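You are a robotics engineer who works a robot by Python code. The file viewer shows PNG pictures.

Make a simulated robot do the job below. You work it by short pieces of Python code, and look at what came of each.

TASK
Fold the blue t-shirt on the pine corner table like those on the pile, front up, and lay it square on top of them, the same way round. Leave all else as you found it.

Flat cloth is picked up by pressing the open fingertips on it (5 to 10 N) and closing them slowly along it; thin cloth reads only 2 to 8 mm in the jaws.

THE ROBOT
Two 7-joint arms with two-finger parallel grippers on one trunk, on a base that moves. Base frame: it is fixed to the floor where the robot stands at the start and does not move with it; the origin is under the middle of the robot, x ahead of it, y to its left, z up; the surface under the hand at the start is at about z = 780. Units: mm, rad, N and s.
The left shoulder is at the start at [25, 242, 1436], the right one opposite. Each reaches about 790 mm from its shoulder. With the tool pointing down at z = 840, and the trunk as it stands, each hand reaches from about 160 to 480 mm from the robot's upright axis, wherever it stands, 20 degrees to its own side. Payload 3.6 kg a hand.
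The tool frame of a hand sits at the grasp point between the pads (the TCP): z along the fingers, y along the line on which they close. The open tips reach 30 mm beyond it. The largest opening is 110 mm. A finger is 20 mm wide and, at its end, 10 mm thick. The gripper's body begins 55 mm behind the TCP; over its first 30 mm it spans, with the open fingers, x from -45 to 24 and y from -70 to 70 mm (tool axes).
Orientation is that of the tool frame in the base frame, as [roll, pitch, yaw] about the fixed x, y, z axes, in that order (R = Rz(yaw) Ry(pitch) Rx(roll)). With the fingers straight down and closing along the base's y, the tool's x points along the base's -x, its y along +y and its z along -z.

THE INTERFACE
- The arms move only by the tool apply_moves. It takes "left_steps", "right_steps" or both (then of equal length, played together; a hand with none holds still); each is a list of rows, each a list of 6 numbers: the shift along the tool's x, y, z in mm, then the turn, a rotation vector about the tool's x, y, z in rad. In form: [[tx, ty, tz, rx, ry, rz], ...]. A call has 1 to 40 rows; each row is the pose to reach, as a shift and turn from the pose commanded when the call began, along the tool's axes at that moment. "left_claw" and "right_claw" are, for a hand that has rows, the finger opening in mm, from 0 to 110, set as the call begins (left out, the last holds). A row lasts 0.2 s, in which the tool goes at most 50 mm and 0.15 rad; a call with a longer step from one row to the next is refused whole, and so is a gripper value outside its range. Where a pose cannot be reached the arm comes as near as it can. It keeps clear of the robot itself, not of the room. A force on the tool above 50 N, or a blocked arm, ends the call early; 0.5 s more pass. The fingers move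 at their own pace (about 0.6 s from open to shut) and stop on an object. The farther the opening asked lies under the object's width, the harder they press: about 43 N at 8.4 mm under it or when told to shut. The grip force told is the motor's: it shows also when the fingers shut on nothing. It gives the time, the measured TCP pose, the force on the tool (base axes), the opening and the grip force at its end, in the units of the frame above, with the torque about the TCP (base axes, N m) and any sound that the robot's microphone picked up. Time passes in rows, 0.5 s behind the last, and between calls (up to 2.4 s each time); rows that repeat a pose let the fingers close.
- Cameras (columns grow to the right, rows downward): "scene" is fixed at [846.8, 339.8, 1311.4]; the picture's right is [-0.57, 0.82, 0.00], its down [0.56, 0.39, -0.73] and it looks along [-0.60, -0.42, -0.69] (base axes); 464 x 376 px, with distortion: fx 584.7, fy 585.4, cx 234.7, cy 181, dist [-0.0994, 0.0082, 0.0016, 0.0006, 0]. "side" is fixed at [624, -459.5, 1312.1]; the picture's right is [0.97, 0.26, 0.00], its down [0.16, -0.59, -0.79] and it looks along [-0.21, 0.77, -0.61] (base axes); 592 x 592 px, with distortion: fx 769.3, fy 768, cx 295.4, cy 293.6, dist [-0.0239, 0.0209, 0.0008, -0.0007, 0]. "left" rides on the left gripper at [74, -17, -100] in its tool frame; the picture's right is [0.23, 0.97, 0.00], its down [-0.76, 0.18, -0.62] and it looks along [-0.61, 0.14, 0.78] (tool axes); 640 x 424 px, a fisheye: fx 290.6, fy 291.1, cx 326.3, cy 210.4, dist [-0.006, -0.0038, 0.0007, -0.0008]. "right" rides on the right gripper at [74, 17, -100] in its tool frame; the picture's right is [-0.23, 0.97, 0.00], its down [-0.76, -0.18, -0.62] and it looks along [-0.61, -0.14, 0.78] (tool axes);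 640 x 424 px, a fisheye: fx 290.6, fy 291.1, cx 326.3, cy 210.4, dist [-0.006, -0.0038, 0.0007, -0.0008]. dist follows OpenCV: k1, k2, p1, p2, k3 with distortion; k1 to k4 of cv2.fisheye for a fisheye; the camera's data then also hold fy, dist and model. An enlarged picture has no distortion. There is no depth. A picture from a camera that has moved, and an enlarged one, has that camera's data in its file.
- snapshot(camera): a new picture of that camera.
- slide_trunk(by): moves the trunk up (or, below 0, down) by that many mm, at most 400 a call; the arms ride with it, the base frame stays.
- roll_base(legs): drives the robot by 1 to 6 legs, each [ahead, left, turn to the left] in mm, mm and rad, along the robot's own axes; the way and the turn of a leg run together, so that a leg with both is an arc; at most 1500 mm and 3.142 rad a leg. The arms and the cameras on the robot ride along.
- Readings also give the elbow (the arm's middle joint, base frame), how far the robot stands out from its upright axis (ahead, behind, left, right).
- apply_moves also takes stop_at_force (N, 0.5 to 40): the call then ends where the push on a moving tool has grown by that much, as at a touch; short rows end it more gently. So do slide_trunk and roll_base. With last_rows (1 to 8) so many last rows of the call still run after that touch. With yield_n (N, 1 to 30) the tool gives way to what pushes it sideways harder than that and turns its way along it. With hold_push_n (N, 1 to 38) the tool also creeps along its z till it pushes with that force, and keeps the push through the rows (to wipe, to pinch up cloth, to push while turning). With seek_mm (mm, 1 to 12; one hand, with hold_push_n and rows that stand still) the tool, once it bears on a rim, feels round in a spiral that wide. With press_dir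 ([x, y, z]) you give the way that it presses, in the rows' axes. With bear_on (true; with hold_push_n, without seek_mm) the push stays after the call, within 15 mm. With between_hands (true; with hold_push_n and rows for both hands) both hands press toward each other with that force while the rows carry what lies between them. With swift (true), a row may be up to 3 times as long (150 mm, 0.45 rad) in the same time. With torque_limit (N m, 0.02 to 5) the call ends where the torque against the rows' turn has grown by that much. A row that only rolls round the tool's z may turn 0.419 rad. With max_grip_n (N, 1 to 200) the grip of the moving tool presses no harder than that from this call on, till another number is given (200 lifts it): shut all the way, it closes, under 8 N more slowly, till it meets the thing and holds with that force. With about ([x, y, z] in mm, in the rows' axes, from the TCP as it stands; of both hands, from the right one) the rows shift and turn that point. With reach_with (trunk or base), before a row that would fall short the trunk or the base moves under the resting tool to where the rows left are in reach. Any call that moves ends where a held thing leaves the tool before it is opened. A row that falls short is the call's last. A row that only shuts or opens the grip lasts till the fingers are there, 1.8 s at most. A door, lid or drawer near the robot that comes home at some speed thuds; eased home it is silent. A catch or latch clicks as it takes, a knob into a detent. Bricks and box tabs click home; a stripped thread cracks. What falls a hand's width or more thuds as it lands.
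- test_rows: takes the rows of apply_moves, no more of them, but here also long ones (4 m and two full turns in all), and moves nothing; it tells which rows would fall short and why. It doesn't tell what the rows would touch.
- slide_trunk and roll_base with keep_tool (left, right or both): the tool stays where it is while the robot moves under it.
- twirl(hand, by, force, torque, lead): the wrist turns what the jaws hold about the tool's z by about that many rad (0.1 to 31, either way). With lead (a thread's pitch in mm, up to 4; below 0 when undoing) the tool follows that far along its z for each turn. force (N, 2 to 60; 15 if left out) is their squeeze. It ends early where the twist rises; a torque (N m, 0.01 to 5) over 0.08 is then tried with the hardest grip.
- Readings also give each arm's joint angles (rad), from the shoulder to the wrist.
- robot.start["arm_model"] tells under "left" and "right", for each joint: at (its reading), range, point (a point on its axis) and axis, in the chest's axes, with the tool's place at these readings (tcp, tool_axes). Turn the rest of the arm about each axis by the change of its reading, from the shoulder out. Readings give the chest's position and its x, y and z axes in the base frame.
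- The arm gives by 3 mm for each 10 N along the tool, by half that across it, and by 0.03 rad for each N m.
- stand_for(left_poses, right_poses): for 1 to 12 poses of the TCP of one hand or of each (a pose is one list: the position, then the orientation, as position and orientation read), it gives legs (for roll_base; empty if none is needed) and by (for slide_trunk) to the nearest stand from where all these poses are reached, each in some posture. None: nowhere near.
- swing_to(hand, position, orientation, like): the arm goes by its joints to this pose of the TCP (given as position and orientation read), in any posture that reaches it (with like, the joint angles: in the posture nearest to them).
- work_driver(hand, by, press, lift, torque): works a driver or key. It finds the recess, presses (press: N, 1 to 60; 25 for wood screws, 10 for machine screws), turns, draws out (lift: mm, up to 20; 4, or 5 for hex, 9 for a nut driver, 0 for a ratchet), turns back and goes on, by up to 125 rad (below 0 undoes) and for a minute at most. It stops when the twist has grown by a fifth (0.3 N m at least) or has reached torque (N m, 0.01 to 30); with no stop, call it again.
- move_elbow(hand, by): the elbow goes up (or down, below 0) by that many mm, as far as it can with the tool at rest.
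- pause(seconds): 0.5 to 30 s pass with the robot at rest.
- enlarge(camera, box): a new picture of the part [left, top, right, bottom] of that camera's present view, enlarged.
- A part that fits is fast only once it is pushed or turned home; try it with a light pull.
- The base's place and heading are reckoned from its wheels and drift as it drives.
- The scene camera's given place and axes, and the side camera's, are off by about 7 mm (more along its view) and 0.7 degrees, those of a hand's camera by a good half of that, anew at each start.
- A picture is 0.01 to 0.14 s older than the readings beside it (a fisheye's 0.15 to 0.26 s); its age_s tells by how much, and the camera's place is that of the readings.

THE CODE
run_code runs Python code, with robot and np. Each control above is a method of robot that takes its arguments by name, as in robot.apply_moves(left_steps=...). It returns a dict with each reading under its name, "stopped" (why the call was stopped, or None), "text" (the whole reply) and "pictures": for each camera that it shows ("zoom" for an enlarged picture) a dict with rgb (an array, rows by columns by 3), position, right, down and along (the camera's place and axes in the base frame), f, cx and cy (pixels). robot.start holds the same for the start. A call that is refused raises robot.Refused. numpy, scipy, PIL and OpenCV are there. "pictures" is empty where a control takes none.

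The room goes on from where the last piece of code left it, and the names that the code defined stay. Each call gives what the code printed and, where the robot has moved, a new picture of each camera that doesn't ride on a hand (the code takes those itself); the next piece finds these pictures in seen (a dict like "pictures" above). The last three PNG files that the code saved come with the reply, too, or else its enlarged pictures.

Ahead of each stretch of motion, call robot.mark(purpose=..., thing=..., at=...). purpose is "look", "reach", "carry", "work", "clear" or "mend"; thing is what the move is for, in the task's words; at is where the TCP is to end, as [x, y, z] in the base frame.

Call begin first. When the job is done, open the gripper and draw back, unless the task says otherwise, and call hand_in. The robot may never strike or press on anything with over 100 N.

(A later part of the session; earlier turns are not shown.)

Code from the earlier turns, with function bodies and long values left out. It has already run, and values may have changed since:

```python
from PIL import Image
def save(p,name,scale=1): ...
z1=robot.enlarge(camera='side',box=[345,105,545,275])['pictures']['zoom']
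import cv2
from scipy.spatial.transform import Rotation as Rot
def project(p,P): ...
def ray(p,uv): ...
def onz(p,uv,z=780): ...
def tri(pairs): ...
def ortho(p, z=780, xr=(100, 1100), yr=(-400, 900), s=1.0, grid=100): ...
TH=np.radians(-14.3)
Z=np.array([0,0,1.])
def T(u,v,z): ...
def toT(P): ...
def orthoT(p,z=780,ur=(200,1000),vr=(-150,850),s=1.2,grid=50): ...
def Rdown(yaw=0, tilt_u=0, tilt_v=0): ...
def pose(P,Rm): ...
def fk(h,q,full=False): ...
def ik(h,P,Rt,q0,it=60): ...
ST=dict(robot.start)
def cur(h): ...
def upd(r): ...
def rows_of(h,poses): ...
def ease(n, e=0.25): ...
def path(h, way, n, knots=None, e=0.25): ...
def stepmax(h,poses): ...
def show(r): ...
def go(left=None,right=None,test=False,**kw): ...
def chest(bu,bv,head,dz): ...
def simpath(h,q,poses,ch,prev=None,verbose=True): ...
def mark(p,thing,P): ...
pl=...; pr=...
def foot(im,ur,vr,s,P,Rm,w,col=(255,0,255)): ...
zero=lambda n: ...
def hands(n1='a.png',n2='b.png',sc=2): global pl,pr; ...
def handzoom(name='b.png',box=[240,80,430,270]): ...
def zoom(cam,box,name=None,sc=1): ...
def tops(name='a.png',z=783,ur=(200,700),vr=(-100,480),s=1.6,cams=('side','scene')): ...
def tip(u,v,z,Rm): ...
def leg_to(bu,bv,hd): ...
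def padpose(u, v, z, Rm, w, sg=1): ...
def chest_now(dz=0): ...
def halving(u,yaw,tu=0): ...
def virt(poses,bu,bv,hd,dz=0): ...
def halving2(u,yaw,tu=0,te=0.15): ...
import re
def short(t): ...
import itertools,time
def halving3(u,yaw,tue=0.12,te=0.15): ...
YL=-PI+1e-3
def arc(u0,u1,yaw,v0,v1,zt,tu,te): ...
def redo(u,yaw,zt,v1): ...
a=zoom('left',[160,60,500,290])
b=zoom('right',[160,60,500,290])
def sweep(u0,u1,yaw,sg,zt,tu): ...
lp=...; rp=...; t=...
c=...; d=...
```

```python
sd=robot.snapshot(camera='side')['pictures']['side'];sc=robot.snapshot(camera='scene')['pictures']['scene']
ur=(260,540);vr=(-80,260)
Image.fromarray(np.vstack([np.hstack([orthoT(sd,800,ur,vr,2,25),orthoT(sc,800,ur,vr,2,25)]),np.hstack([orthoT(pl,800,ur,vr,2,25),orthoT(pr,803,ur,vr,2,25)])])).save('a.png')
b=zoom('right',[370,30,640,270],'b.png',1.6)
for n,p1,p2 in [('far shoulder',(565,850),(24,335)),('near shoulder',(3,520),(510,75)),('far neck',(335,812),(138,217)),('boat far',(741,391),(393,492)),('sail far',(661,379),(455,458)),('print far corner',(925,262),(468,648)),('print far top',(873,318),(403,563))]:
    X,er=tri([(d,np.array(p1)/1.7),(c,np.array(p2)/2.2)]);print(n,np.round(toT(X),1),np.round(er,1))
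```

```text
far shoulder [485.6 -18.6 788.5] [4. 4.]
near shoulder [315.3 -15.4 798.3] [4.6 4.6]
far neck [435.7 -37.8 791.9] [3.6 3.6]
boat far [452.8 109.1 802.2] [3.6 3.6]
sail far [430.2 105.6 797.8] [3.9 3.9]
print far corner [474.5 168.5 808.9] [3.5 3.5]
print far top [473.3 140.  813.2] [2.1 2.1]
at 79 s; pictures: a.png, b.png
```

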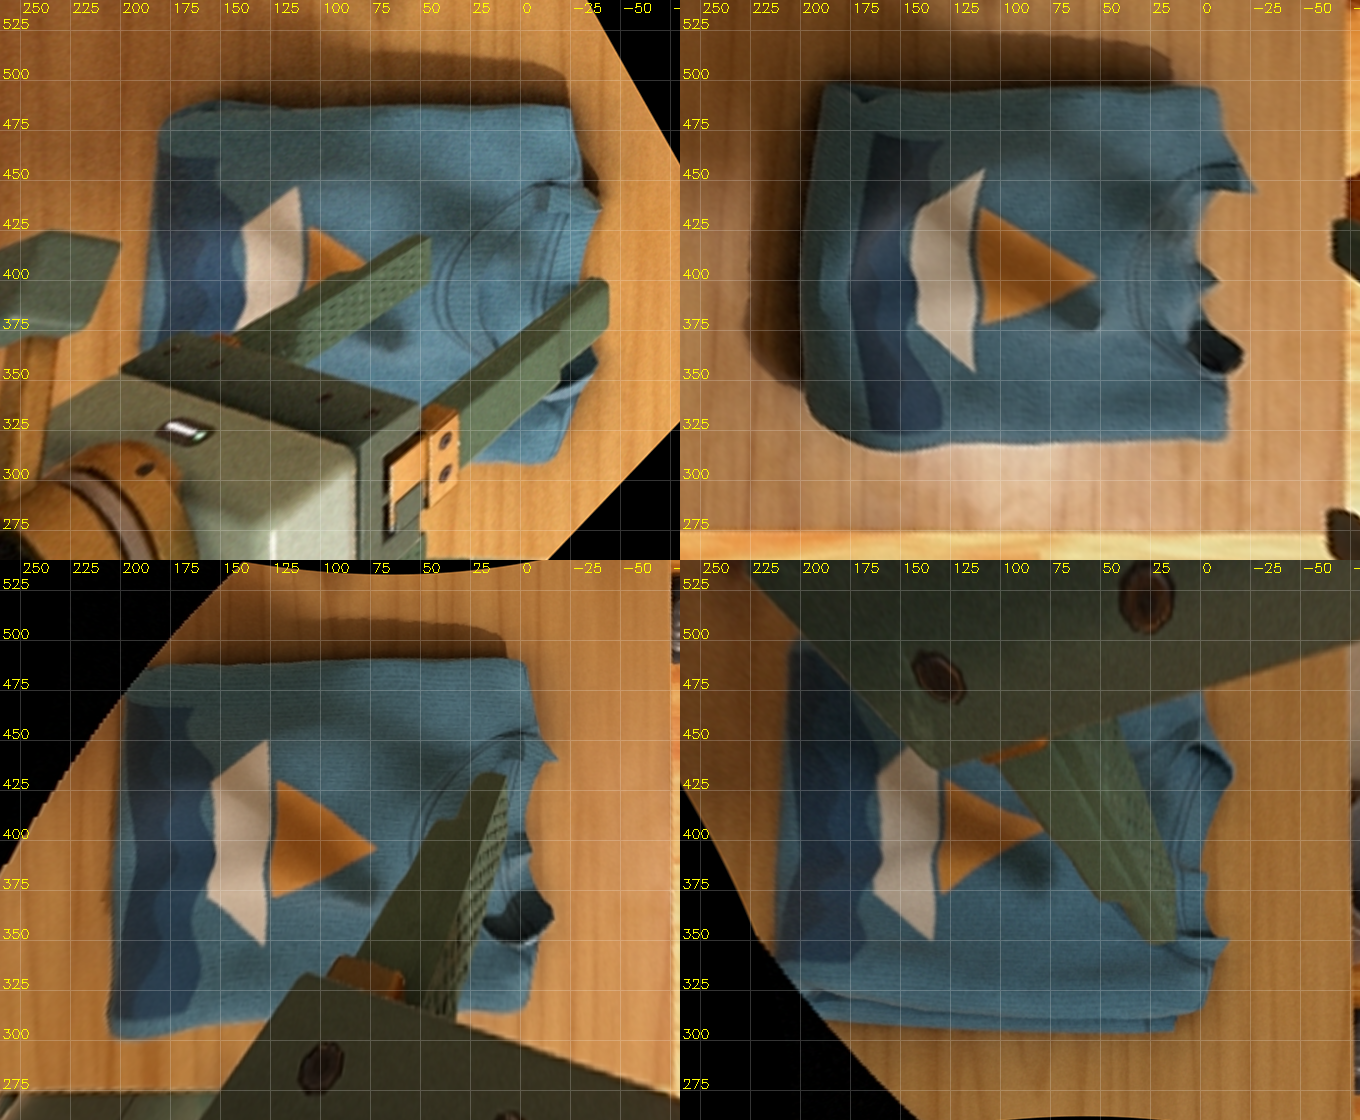

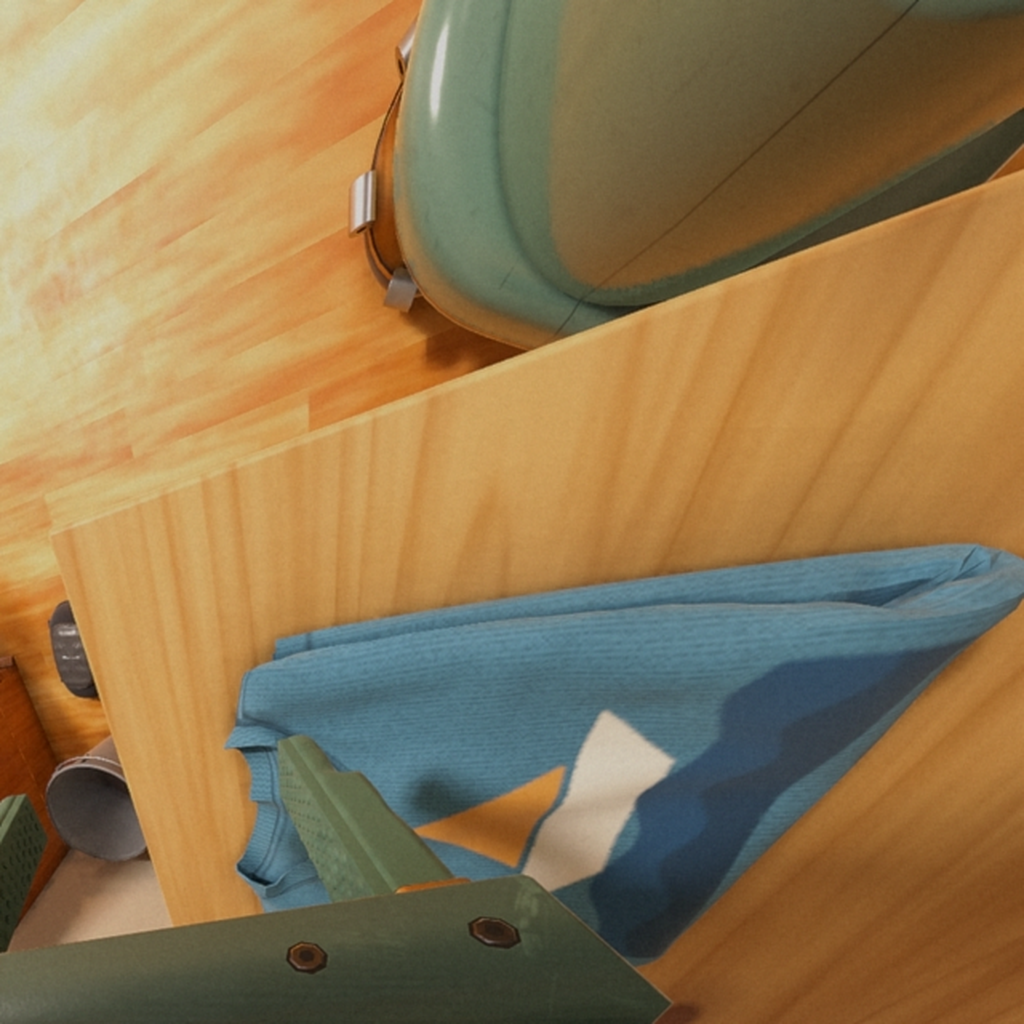

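```python
A=np.radians(11.5)   # pile's turn in told axes, about
ax_l=np.array([-np.sin(A),np.cos(A)]);ax_w=np.array([np.cos(A),np.sin(A)])
foldc=np.array([428,693.])
def pile_pose(side,back,z,tv=0,tu=0):
    p=foldc+side*ax_w-back*ax_l
    yaw=(YL if side>0 else 0)
    Rm=Rot.from_rotvec(Z*A).as_matrix()@Rdown(yaw,tu,tv)
    return tip(p[0],p[1],z,Rm)
def place(side,tv=0):
    return [pile_pose(side,225,1030),pile_pose(side,150,980),pile_pose(side,80,910),pile_pose(side,40,853,tv),pile_pose(side,10,862,tv),pile_pose(side,40,930,tv)]
for bu,bv,hd,dz in itertools.product((35,),(380,420,460),(0.0,0.15,0.3),(130,180)):
    lp=virt(place(65,-0.1),bu,bv,TH+hd,dz);rp=virt(place(-65,-0.1),bu,bv,TH+hd,dz)
    r=robot.test_rows(left_steps=rows_of('left',lp),right_steps=rows_of('right',rp))
    print((bu,bv,hd,dz),re.sub(r'rad;[^)]*','rad',short(r['text'])).replace('\n',' | ').replace('hand would fall short',''))
```

```text
(35, 380, 0.0, 130) right : row 3, 4, 5, 6 (row 3: joint 2 at its end ; short by 38.0 mm and 0.0 rad)
(35, 380, 0.0, 180) right : row 3, 4, 5, 6 (row 3: joint 2 at its end ; short by 50.0 mm and 0.0 rad)
(35, 380, 0.15, 130) right : row 4, 5, 6 (row 4: joint 2 at its end ; short by 57.0 mm and 0.087 rad)
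(35, 380, 0.15, 180) right : row 4, 5, 6 (row 4: joint 2 at its end ; short by 70.0 mm and 0.105 rad)
(35, 380, 0.3, 130) right : row 4, 5, 6 (row 4: joint 2 at its end ; short by 15.0 mm and 0.017 rad)
(35, 380, 0.3, 180) right : row 4, 5, 6 (row 4: joint 2 at its end ; short by 33.0 mm and 0.052 rad)
(35, 420, 0.0, 130) right : row 4, 5, 6 (row 4: joint 2 at its end ; short by 60.0 mm and 0.087 rad)
(35, 420, 0.0, 180) right : row 3, 4, 5, 6 (row 3: the arm would meet the robot's body; short by 3.0 mm and 0.0 rad)
(35, 420, 0.15, 130) right : row 4, 5, 6 (row 4: joint 2 at its end ; short by 18.0 mm and 0.017 rad)
(35, 420, 0.15, 180) right : row 4, 5, 6 (row 4: joint 2 at its end ; short by 36.0 mm and 0.052 rad)
(35, 420, 0.3, 130) every row is in reach
(35, 420, 0.3, 180) right : row 5 (row 5: joint 2 at its end ; short by 31.0 mm and 0.0 rad)
(35, 460, 0.0, 130) right : row 4, 5, 6 (row 4: joint 2 at its end ; short by 22.0 mm and 0.035 rad)
(35, 460, 0.0, 180) right : row 4, 5, 6 (row 4: the arm would meet the robot's body; short by 39.0 mm and 0.052 rad)
(35, 460, 0.15, 130) right : row 5 (row 5: joint 2 at its end ; short by 7.0 mm and 0.0 rad)
(35, 460, 0.15, 180) right : row 4, 5 (row 4: the arm would meet the robot's body; short by 4.0 mm and 0.0 rad)
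(35, 460, 0.3, 130) every row is in reach
(35, 460, 0.3, 180) every row is in reach
at 79 s; pictures: scene, side
```

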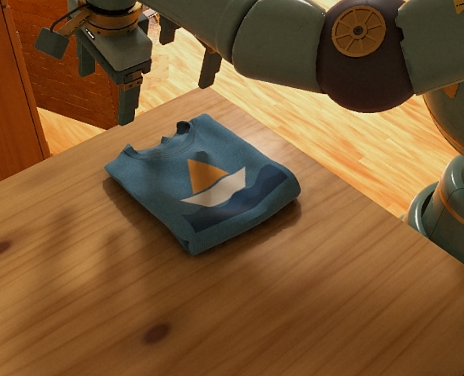

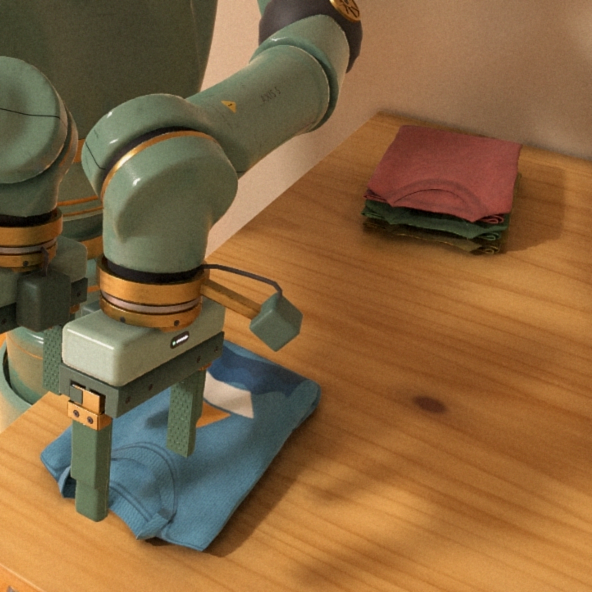

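```python
RLf=Rdown(YL,0,-0.12);RRf=Rdown(0,0,-0.12)
lp=path('left',[(T(462,90,905),Rdown(YL,0.01,-0.2)),tip(466,181,842,RLf)],10,[0,0.5,1])
rp=path('right',[(T(336,92,908),Rdown(0,0.01,-0.2)),tip(335,186,845,RRf)],10,[0,0.5,1])
t=go(lp,rp,test=True)
if 'every row' in t['text']:
    mark('reach','folded blue t-shirt, at its closed fold',tip(466,181,785,RLf)[0])
    r=go(lp,rp,left_claw=60,right_claw=60)
    hands('b.png')
    s=3;vr=(100,280)
    ur=(380,530);a=foot(orthoT(pl,800,ur,vr,s,25),ur,vr,s,*cur('left'),60)
    ur=(270,420);b=foot(orthoT(pr,803,ur,vr,s,25),ur,vr,s,*cur('right'),60)
    Image.fromarray(np.hstack([a,b])).save('a.png')
    handzoom('c.png',[180,40,480,280])
```

```text
every row is in reach
t 81.8 stopped None
left uvz [465.3 184.7 871.5] z-axis [-0.01 -0.12 -0.99] y [ 0.   -0.99  0.12] F [0.0, -0.1, -0.1] w 59.6 grip 0.0 elbow [ 452.  496. 1034.] q [0.997, 0.38, -1.166, 1.682, 1.578, -1.95, -0.899]
right uvz [335.2 190.1 874.3] z-axis [ 0.   -0.12 -0.99] y [-0.    0.99 -0.12] F [0.0, -0.1, 0.7] w 59.6 grip 0.0 elbow [ 241.  -48. 1148.] q [1.497, 0.101, -1.895, 1.847, -2.41, 1.703, -2.325]
base [112.0, 319.0, -0.736] chest [146.3, 294.5, 1219.2] out [540.0, 310.0, 400.0, 310.0]
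["left joints allow a turn about the tool's z of: [2.094, -3.84]", "right joints allow a turn about the tool's z of: [5.585, -0.873]"]
at 82 s; pictures: scene, side, b.png, a.png, c.png
```

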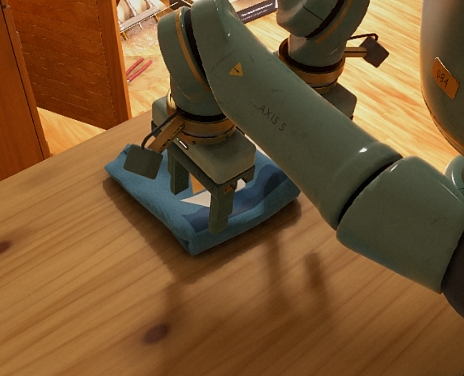

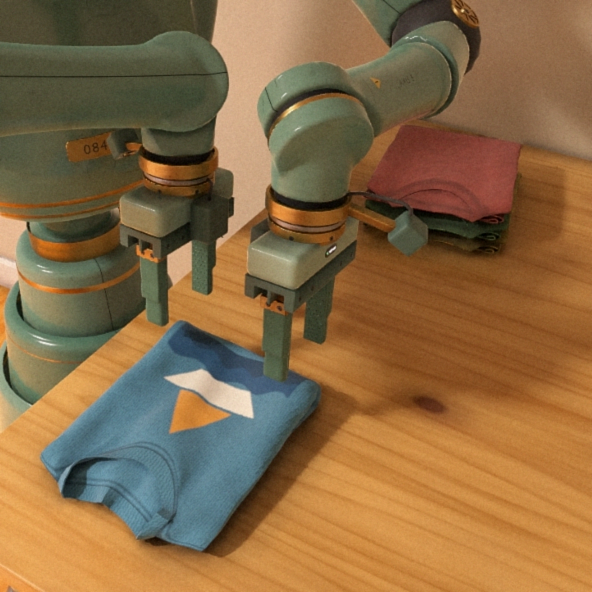

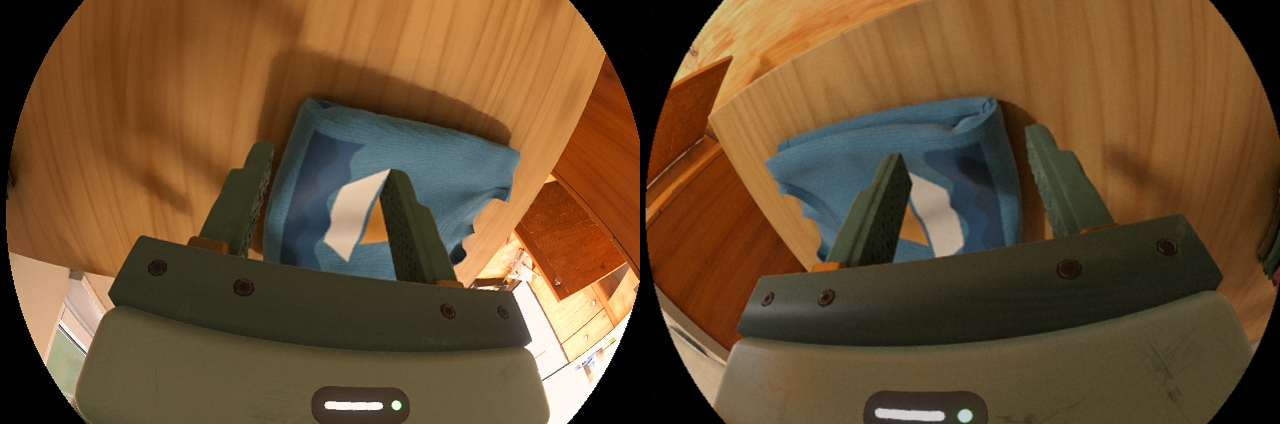

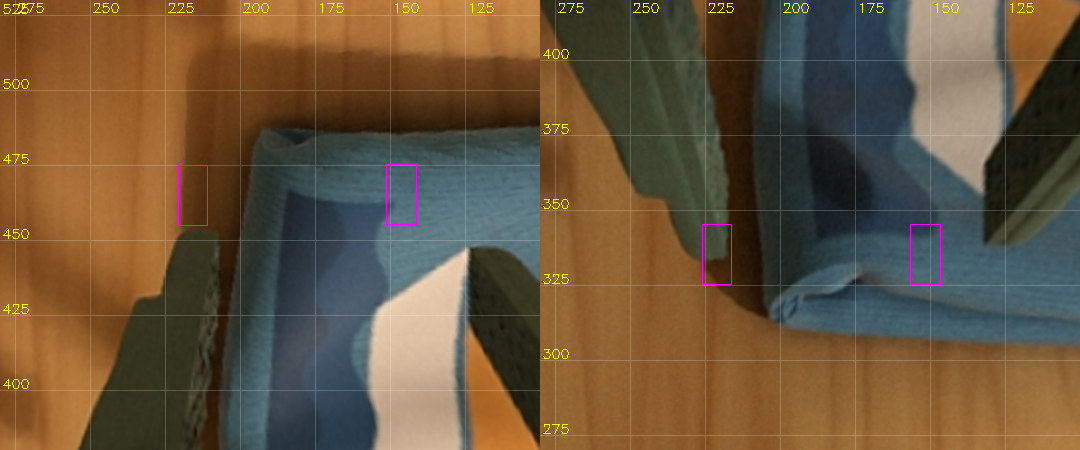

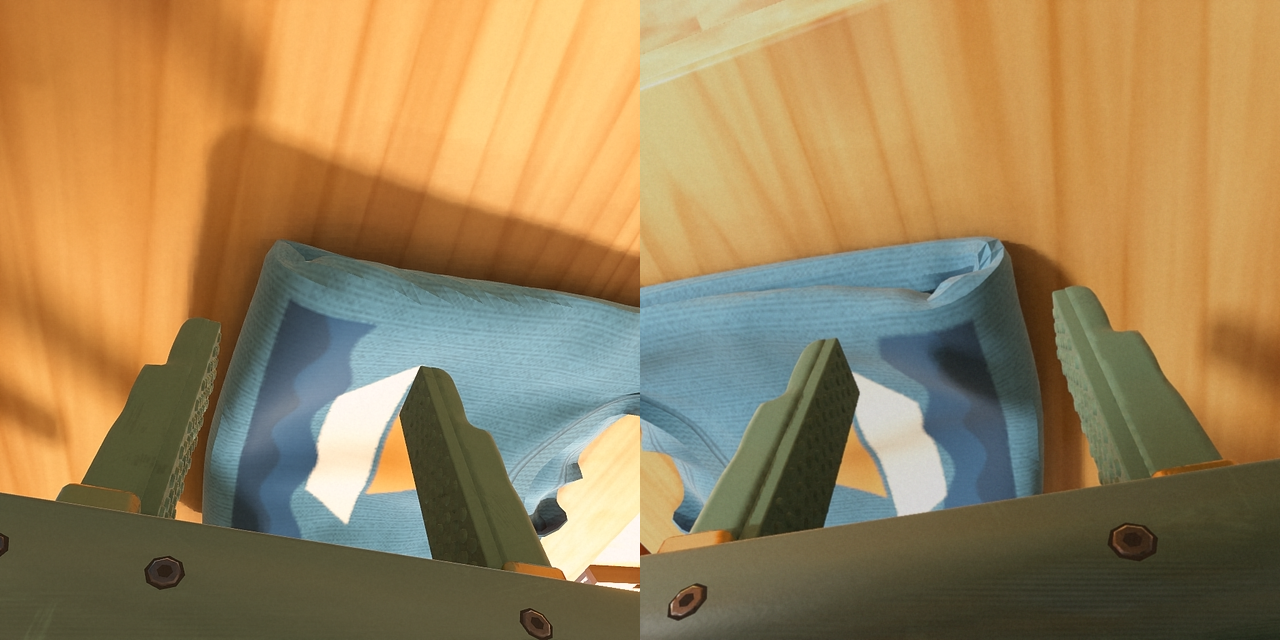

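```python
lp=path('left',[tip(466,178,793,RLf)],5);rp=path('right',[tip(333,184,796,RRf)],5)
t=go(lp,rp,test=True)
if 'every row' in t['text']:
    r=go(lp,rp)
    r=upd(robot.apply_moves(left_steps=zero(6),right_steps=zero(6),hold_push_n=6));show(r)
    print(ST['left_ft_torque'],ST['right_ft_torque'])
    handzoom('c.png',[200,60,460,280])
    d=zoom('side',[120,290,340,470],'a.png',1.6)
```

```text
every row is in reach
t 83.1 stopped None
left uvz [466.5 181.2 822.9] z-axis [ 0.   -0.12 -0.99] y [ 0.   -0.99  0.12] F [-0.4, -0.3, 0.5] w 59.6 grip 0.1 elbow [ 436.  492. 1014.] q [0.923, 0.346, -1.178, 1.573, 1.431, -1.827, -1.019]
right uvz [333.2 187.5 826.2] z-axis [-0.01 -0.12 -0.99] y [-0.    0.99 -0.12] F [0.3, -0.4, 0.9] w 59.6 grip 0.1 elbow [ 235.  -42. 1116.] q [1.398, 0.096, -1.943, 1.759, -2.468, 1.634, -2.334]
base [112.1, 319.0, -0.736] chest [146.4, 294.2, 1218.7] out [540.0, 310.0, 400.0, 310.0]
["left joints allow a turn about the tool's z of: [1.92, -4.363]", "right joints allow a turn about the tool's z of: [5.585, -1.047]"]
t 84.9 stopped None
left uvz [466.8 180.  814. ] z-axis [ 0.   -0.12 -0.99] y [ 0.   -0.99  0.12] F [-0.2, 0.3, 2.9] w 59.6 grip 0.2 elbow [ 433.  491. 1011.] q [0.909, 0.339, -1.18, 1.548, 1.401, -1.796, -1.047]
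right uvz [332.5 186.5 818.5] z-axis [-0.   -0.12 -0.99] y [-0.    0.99 -0.12] F [0.5, -0.5, 2.1] w 59.6 grip 0.2 elbow [ 234.  -42. 1112.] q [1.384, 0.096, -1.953, 1.745, -2.477, 1.62, -2.33]
base [112.0, 319.0, -0.734] chest [146.2, 294.5, 1218.8] out [540.0, 310.0, 390.0, 310.0]
["left joints allow a turn about the tool's z of: [1.92, -4.363]", "right joints allow a turn about the tool's z of: [5.585, -1.047]"]
[-0.07, -0.01, 0.0] [-0.05, 0.03, 0.0]
at 85 s; pictures: scene, side, c.png, a.png
```

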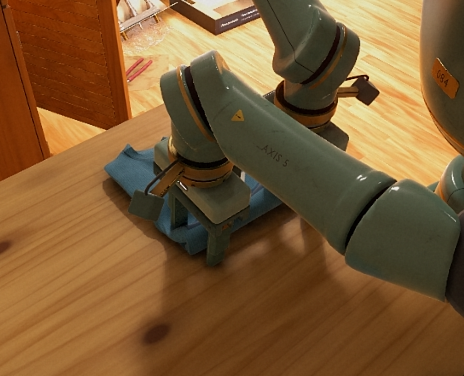

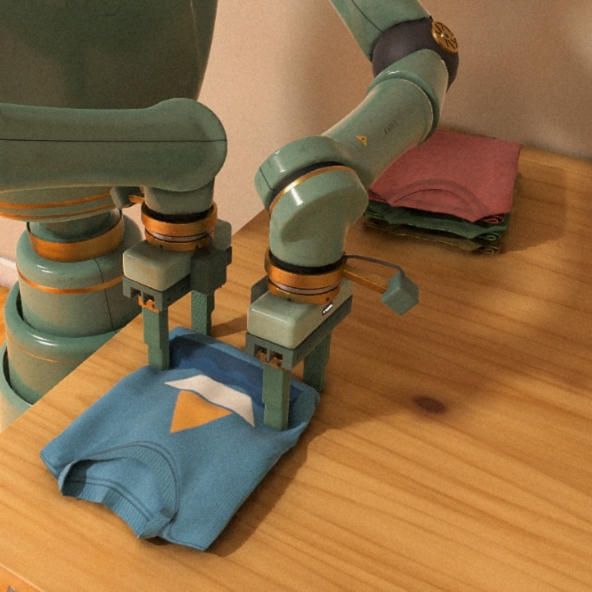

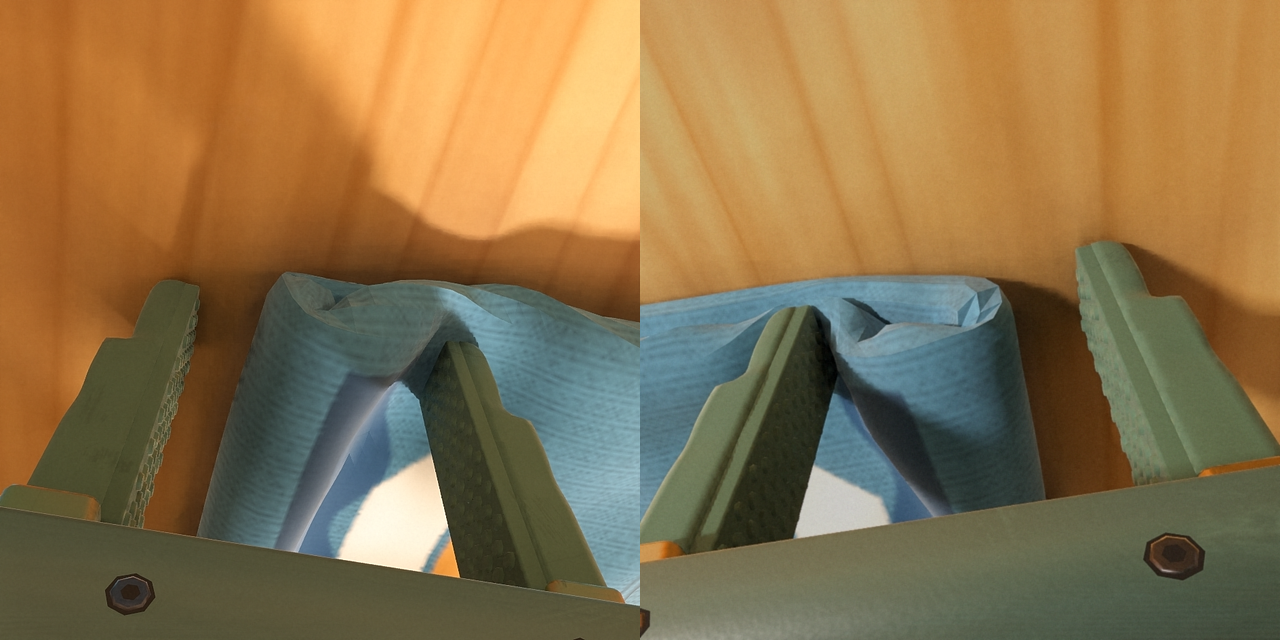

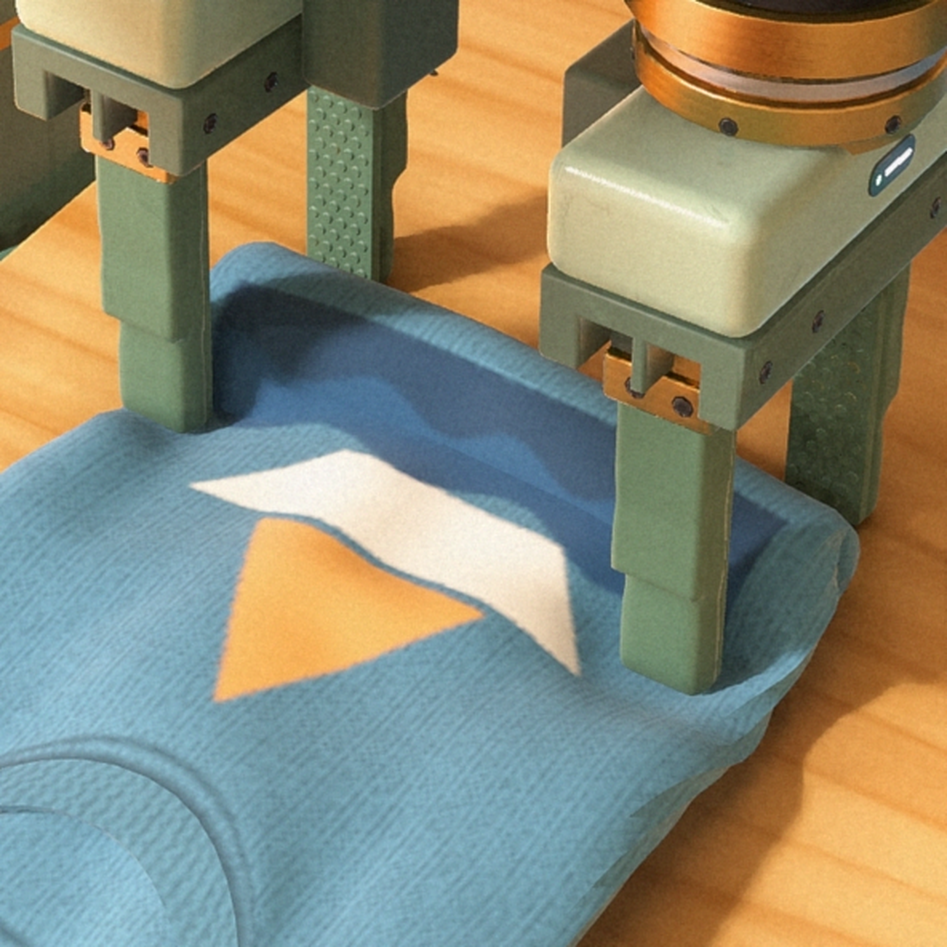

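```python
r=upd(robot.apply_moves(left_steps=zero(6),right_steps=zero(6),hold_push_n=5,left_claw=0,right_claw=0,max_grip_n=7.5));show(r)
handzoom('c.png',[200,60,460,280])
d=zoom('side',[30,290,340,570],'a.png',1.6)
```

```text
t 90.1 stopped None
left uvz [465.9 179.9 815.6] z-axis [ 0.01 -0.12 -0.99] y [-0.   -0.99  0.12] F [-1.5, 0.1, 5.7] w 11.6 grip 7.5 elbow [ 433.  491. 1012.] q [0.913, 0.339, -1.183, 1.557, 1.403, -1.801, -1.044]
right uvz [333.2 186.5 819.5] z-axis [-0.   -0.12 -0.99] y [ 0.01  0.99 -0.12] F [0.0, -1.4, 5.4] w 13.6 grip 5.4 elbow [ 234.  -42. 1113.] q [1.388, 0.094, -1.953, 1.745, -2.473, 1.618, -2.321]
base [112.0, 319.0, -0.736] chest [145.8, 294.6, 1218.8] out [540.0, 310.0, 390.0, 310.0]
["left joints allow a turn about the tool's z of: [1.92, -4.363]", "right joints allow a turn about the tool's z of: [5.585, -1.047]"]
at 90 s; pictures: scene, side, c.png, a.png
```

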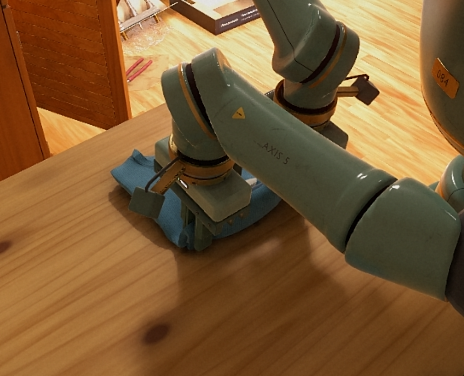

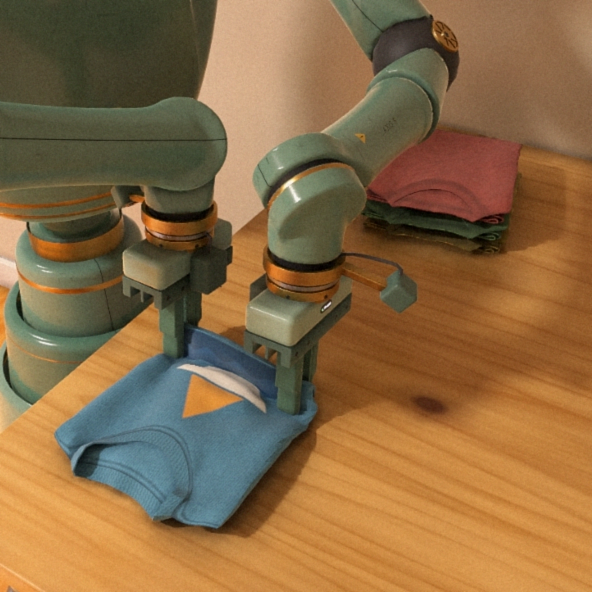

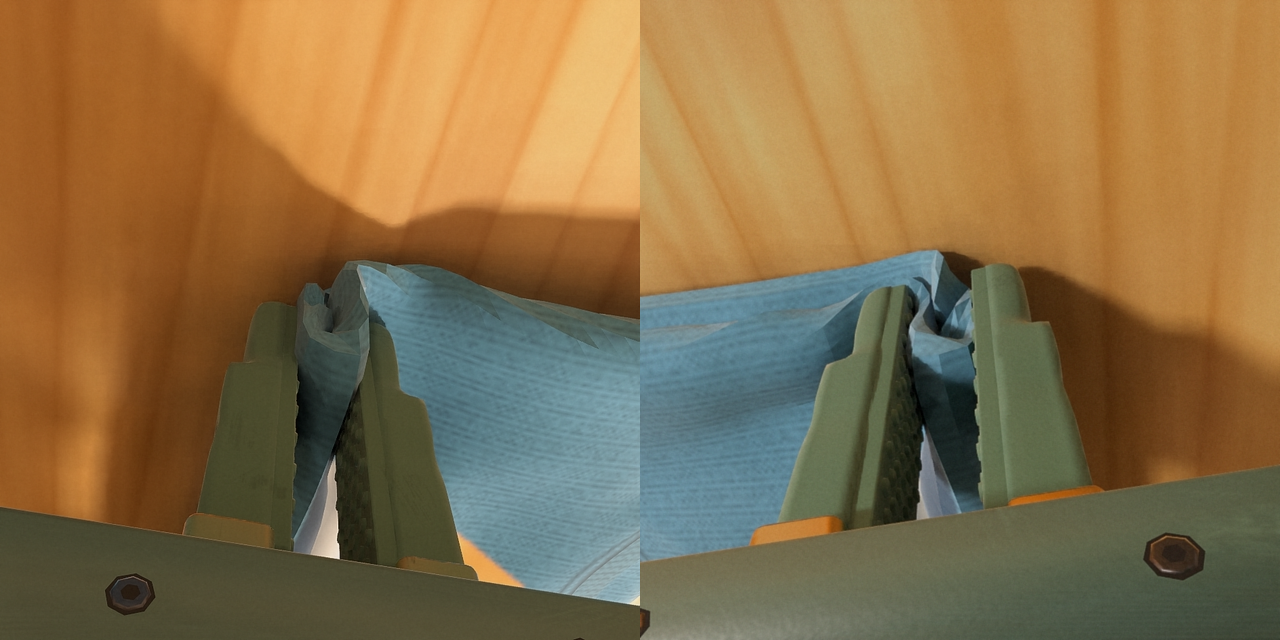

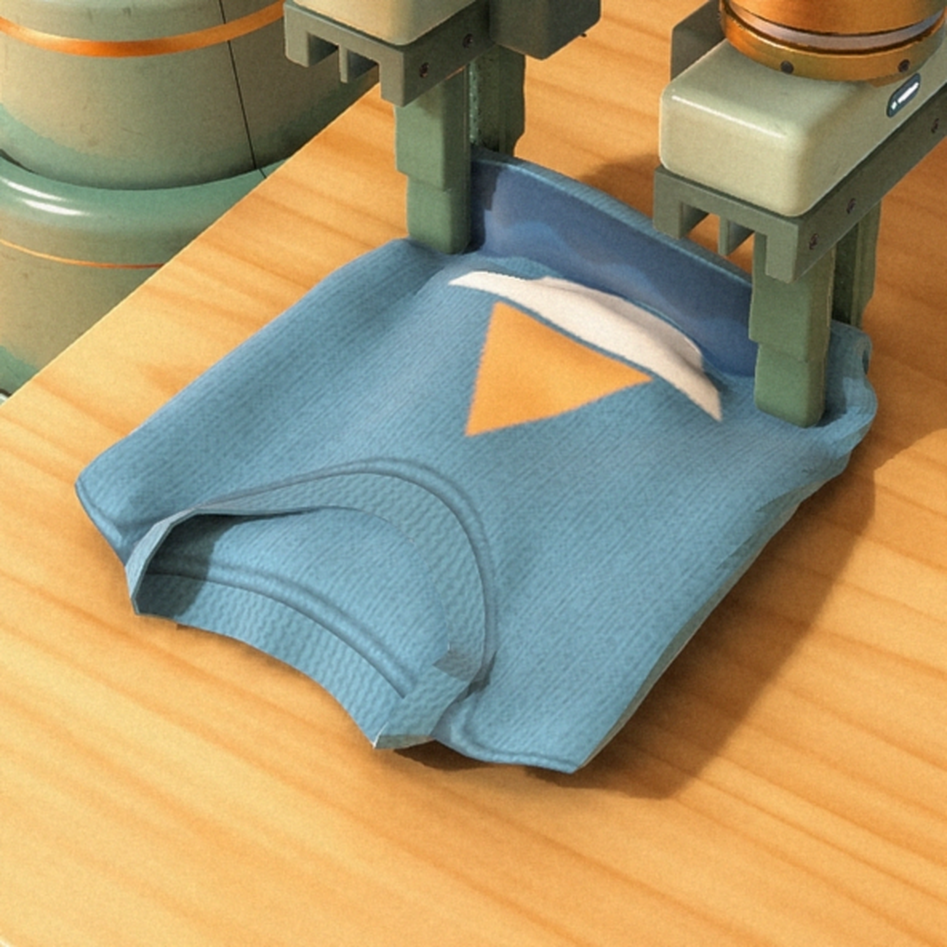

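```python
sd_grip=robot.snapshot(camera='side')['pictures']['side']
hands('b.png');pl_grip,pr_grip=pl,pr
G0={h:cur(h) for h in ('left','right')}
ur=(270,530);vr=(-40,230)
Image.fromarray(np.hstack([orthoT(sd_grip,795,ur,vr,2,25),orthoT(pl,795,ur,vr,2,25),orthoT(pr,798,ur,vr,2,25)])).save('c.png')
tl=toT(G0['left'][0]+30*G0['left'][1][:,2]);tr=toT(G0['right'][0]+30*G0['right'][1][:,2]);print(tl,tr)
RL0=Rdown(YL);RR0=Rdown(0)
lp=path('left',[tip(tl[0]+4,tl[1]-5,tl[2]+45,Rdown(YL,0,-0.08)),tip(tl[0]+32,tl[1]-15,tl[2]+122,RL0)],9)
rp=path('right',[tip(tr[0]+4,tr[1]-5,tr[2]+45,Rdown(0,0,-0.08)),tip(tr[0]+32,tr[1]-15,tr[2]+122,RR0)],9)
t=go(lp,rp,test=True)
if 'every row' in t['text']:
    mark('carry','folded blue t-shirt, to the pile',T(500,660,885))
    r=go(lp,rp,left_claw=0,right_claw=0,max_grip_n=20)
    if r['stopped'] is None and min(ST['left_gripper_width'],ST['right_gripper_width'])>4:
        r=upd(robot.slide_trunk(by=140));show(r)
    hands('b.png')
```

```text
[466.16798924 176.18307291 785.82635806] [333.02116314 182.92056043 789.71095444]
every row is in reach
t 92.4 stopped None
left uvz [499.7 161.6 935.9] z-axis [-0.01  0.   -1.  ] y [ 0.01 -1.   -0.  ] F [-0.4, -0.1, -0.4] w 8.0 grip 21.4 elbow [ 475.  447. 1091.] q [1.236, 0.278, -1.208, 1.485, 1.871, -2.169, -0.803]
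right uvz [364.5 168.1 939.9] z-axis [ 0. -0. -1.] y [-0.  1. -0.] F [0.3, -0.4, 0.2] w 9.6 grip 21.7 elbow [ 227.  -82. 1181.] q [1.592, 0.222, -1.747, 1.861, -2.239, 1.693, -2.487]
base [112.0, 319.0, -0.734] chest [146.5, 294.4, 1218.8] out [580.0, 310.0, 380.0, 340.0]
["left joints allow a turn about the tool's z of: [2.443, -4.014]", "right joints allow a turn about the tool's z of: [5.934, -0.698]"]
t 94.7 stopped None
left uvz [ 500.1  160.9 1074.5] z-axis [-0.01  0.   -1.  ] y [ 0.01 -1.   -0.  ] F [-0.4, -0.3, -0.3] w 8.0 grip 21.2 elbow [ 457.  447. 1264.] q [1.279, 0.251, -1.363, 1.321, 1.885, -1.97, -0.972]
right uvz [ 365.2  167.5 1079.4] z-axis [-0. -0. -1.] y [-0.  1. -0.] F [0.1, -0.2, 0.0] w 9.6 grip 21.8 elbow [ 214.  -50. 1386.] q [1.735, 0.145, -1.995, 1.747, -1.897, 1.361, -2.454]
base [112.1, 319.0, -0.736] chest [125.1, 313.7, 1358.8] out [580.0, 310.0, 360.0, 320.0]
at 95 s; pictures: scene, side, c.png, b.png
```

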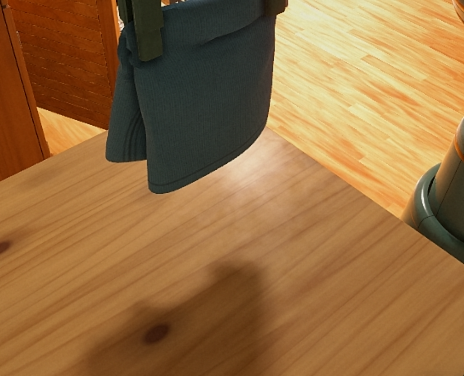

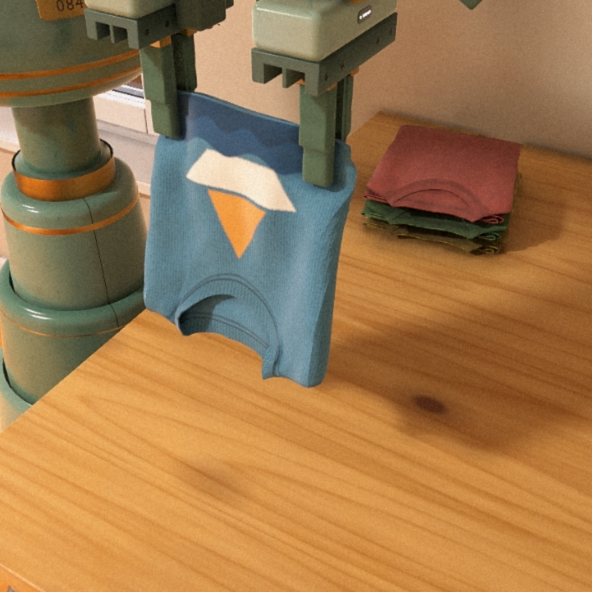

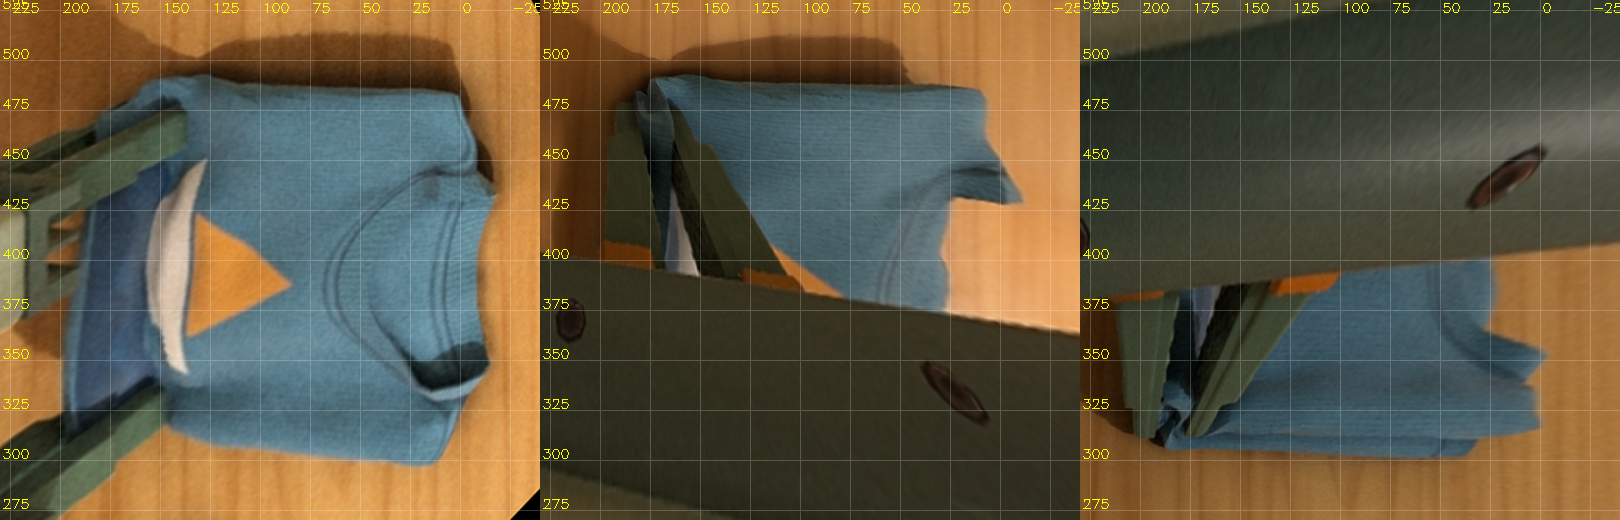

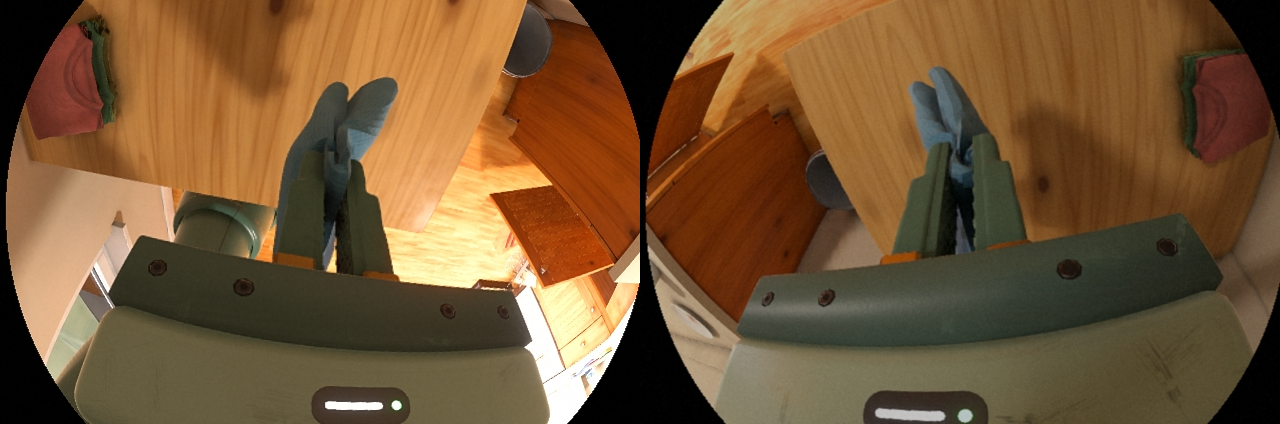

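```python
d=zoom('side',[130,60,390,400]);c=zoom('scene',[80,0,300,210])
Image.fromarray(np.hstack([d['rgb'],cv2.copyMakeBorder(c['rgb'],0,592-380,0,0,0)])).resize((1584,888),Image.LANCZOS).save('a.png')
zl2=zoom('left',[20,10,130,150]);zr2=zoom('right',[520,35,635,175])
Image.fromarray(np.hstack([zl2['rgb'],zr2['rgb']])).save('b.png')
ur=(320,600);vr=(420,760)
Image.fromarray(np.vstack([np.hstack([orthoT(z1,838,ur,vr,2,25),orthoT(zl2,838,ur,vr,2,25)]),np.hstack([orthoT(zr2,841,ur,vr,2,25),orthoT(z1,832,ur,vr,2,25)])])).save('c.png')
```

```text
at 96 s; pictures: a.png, b.png, c.png
```

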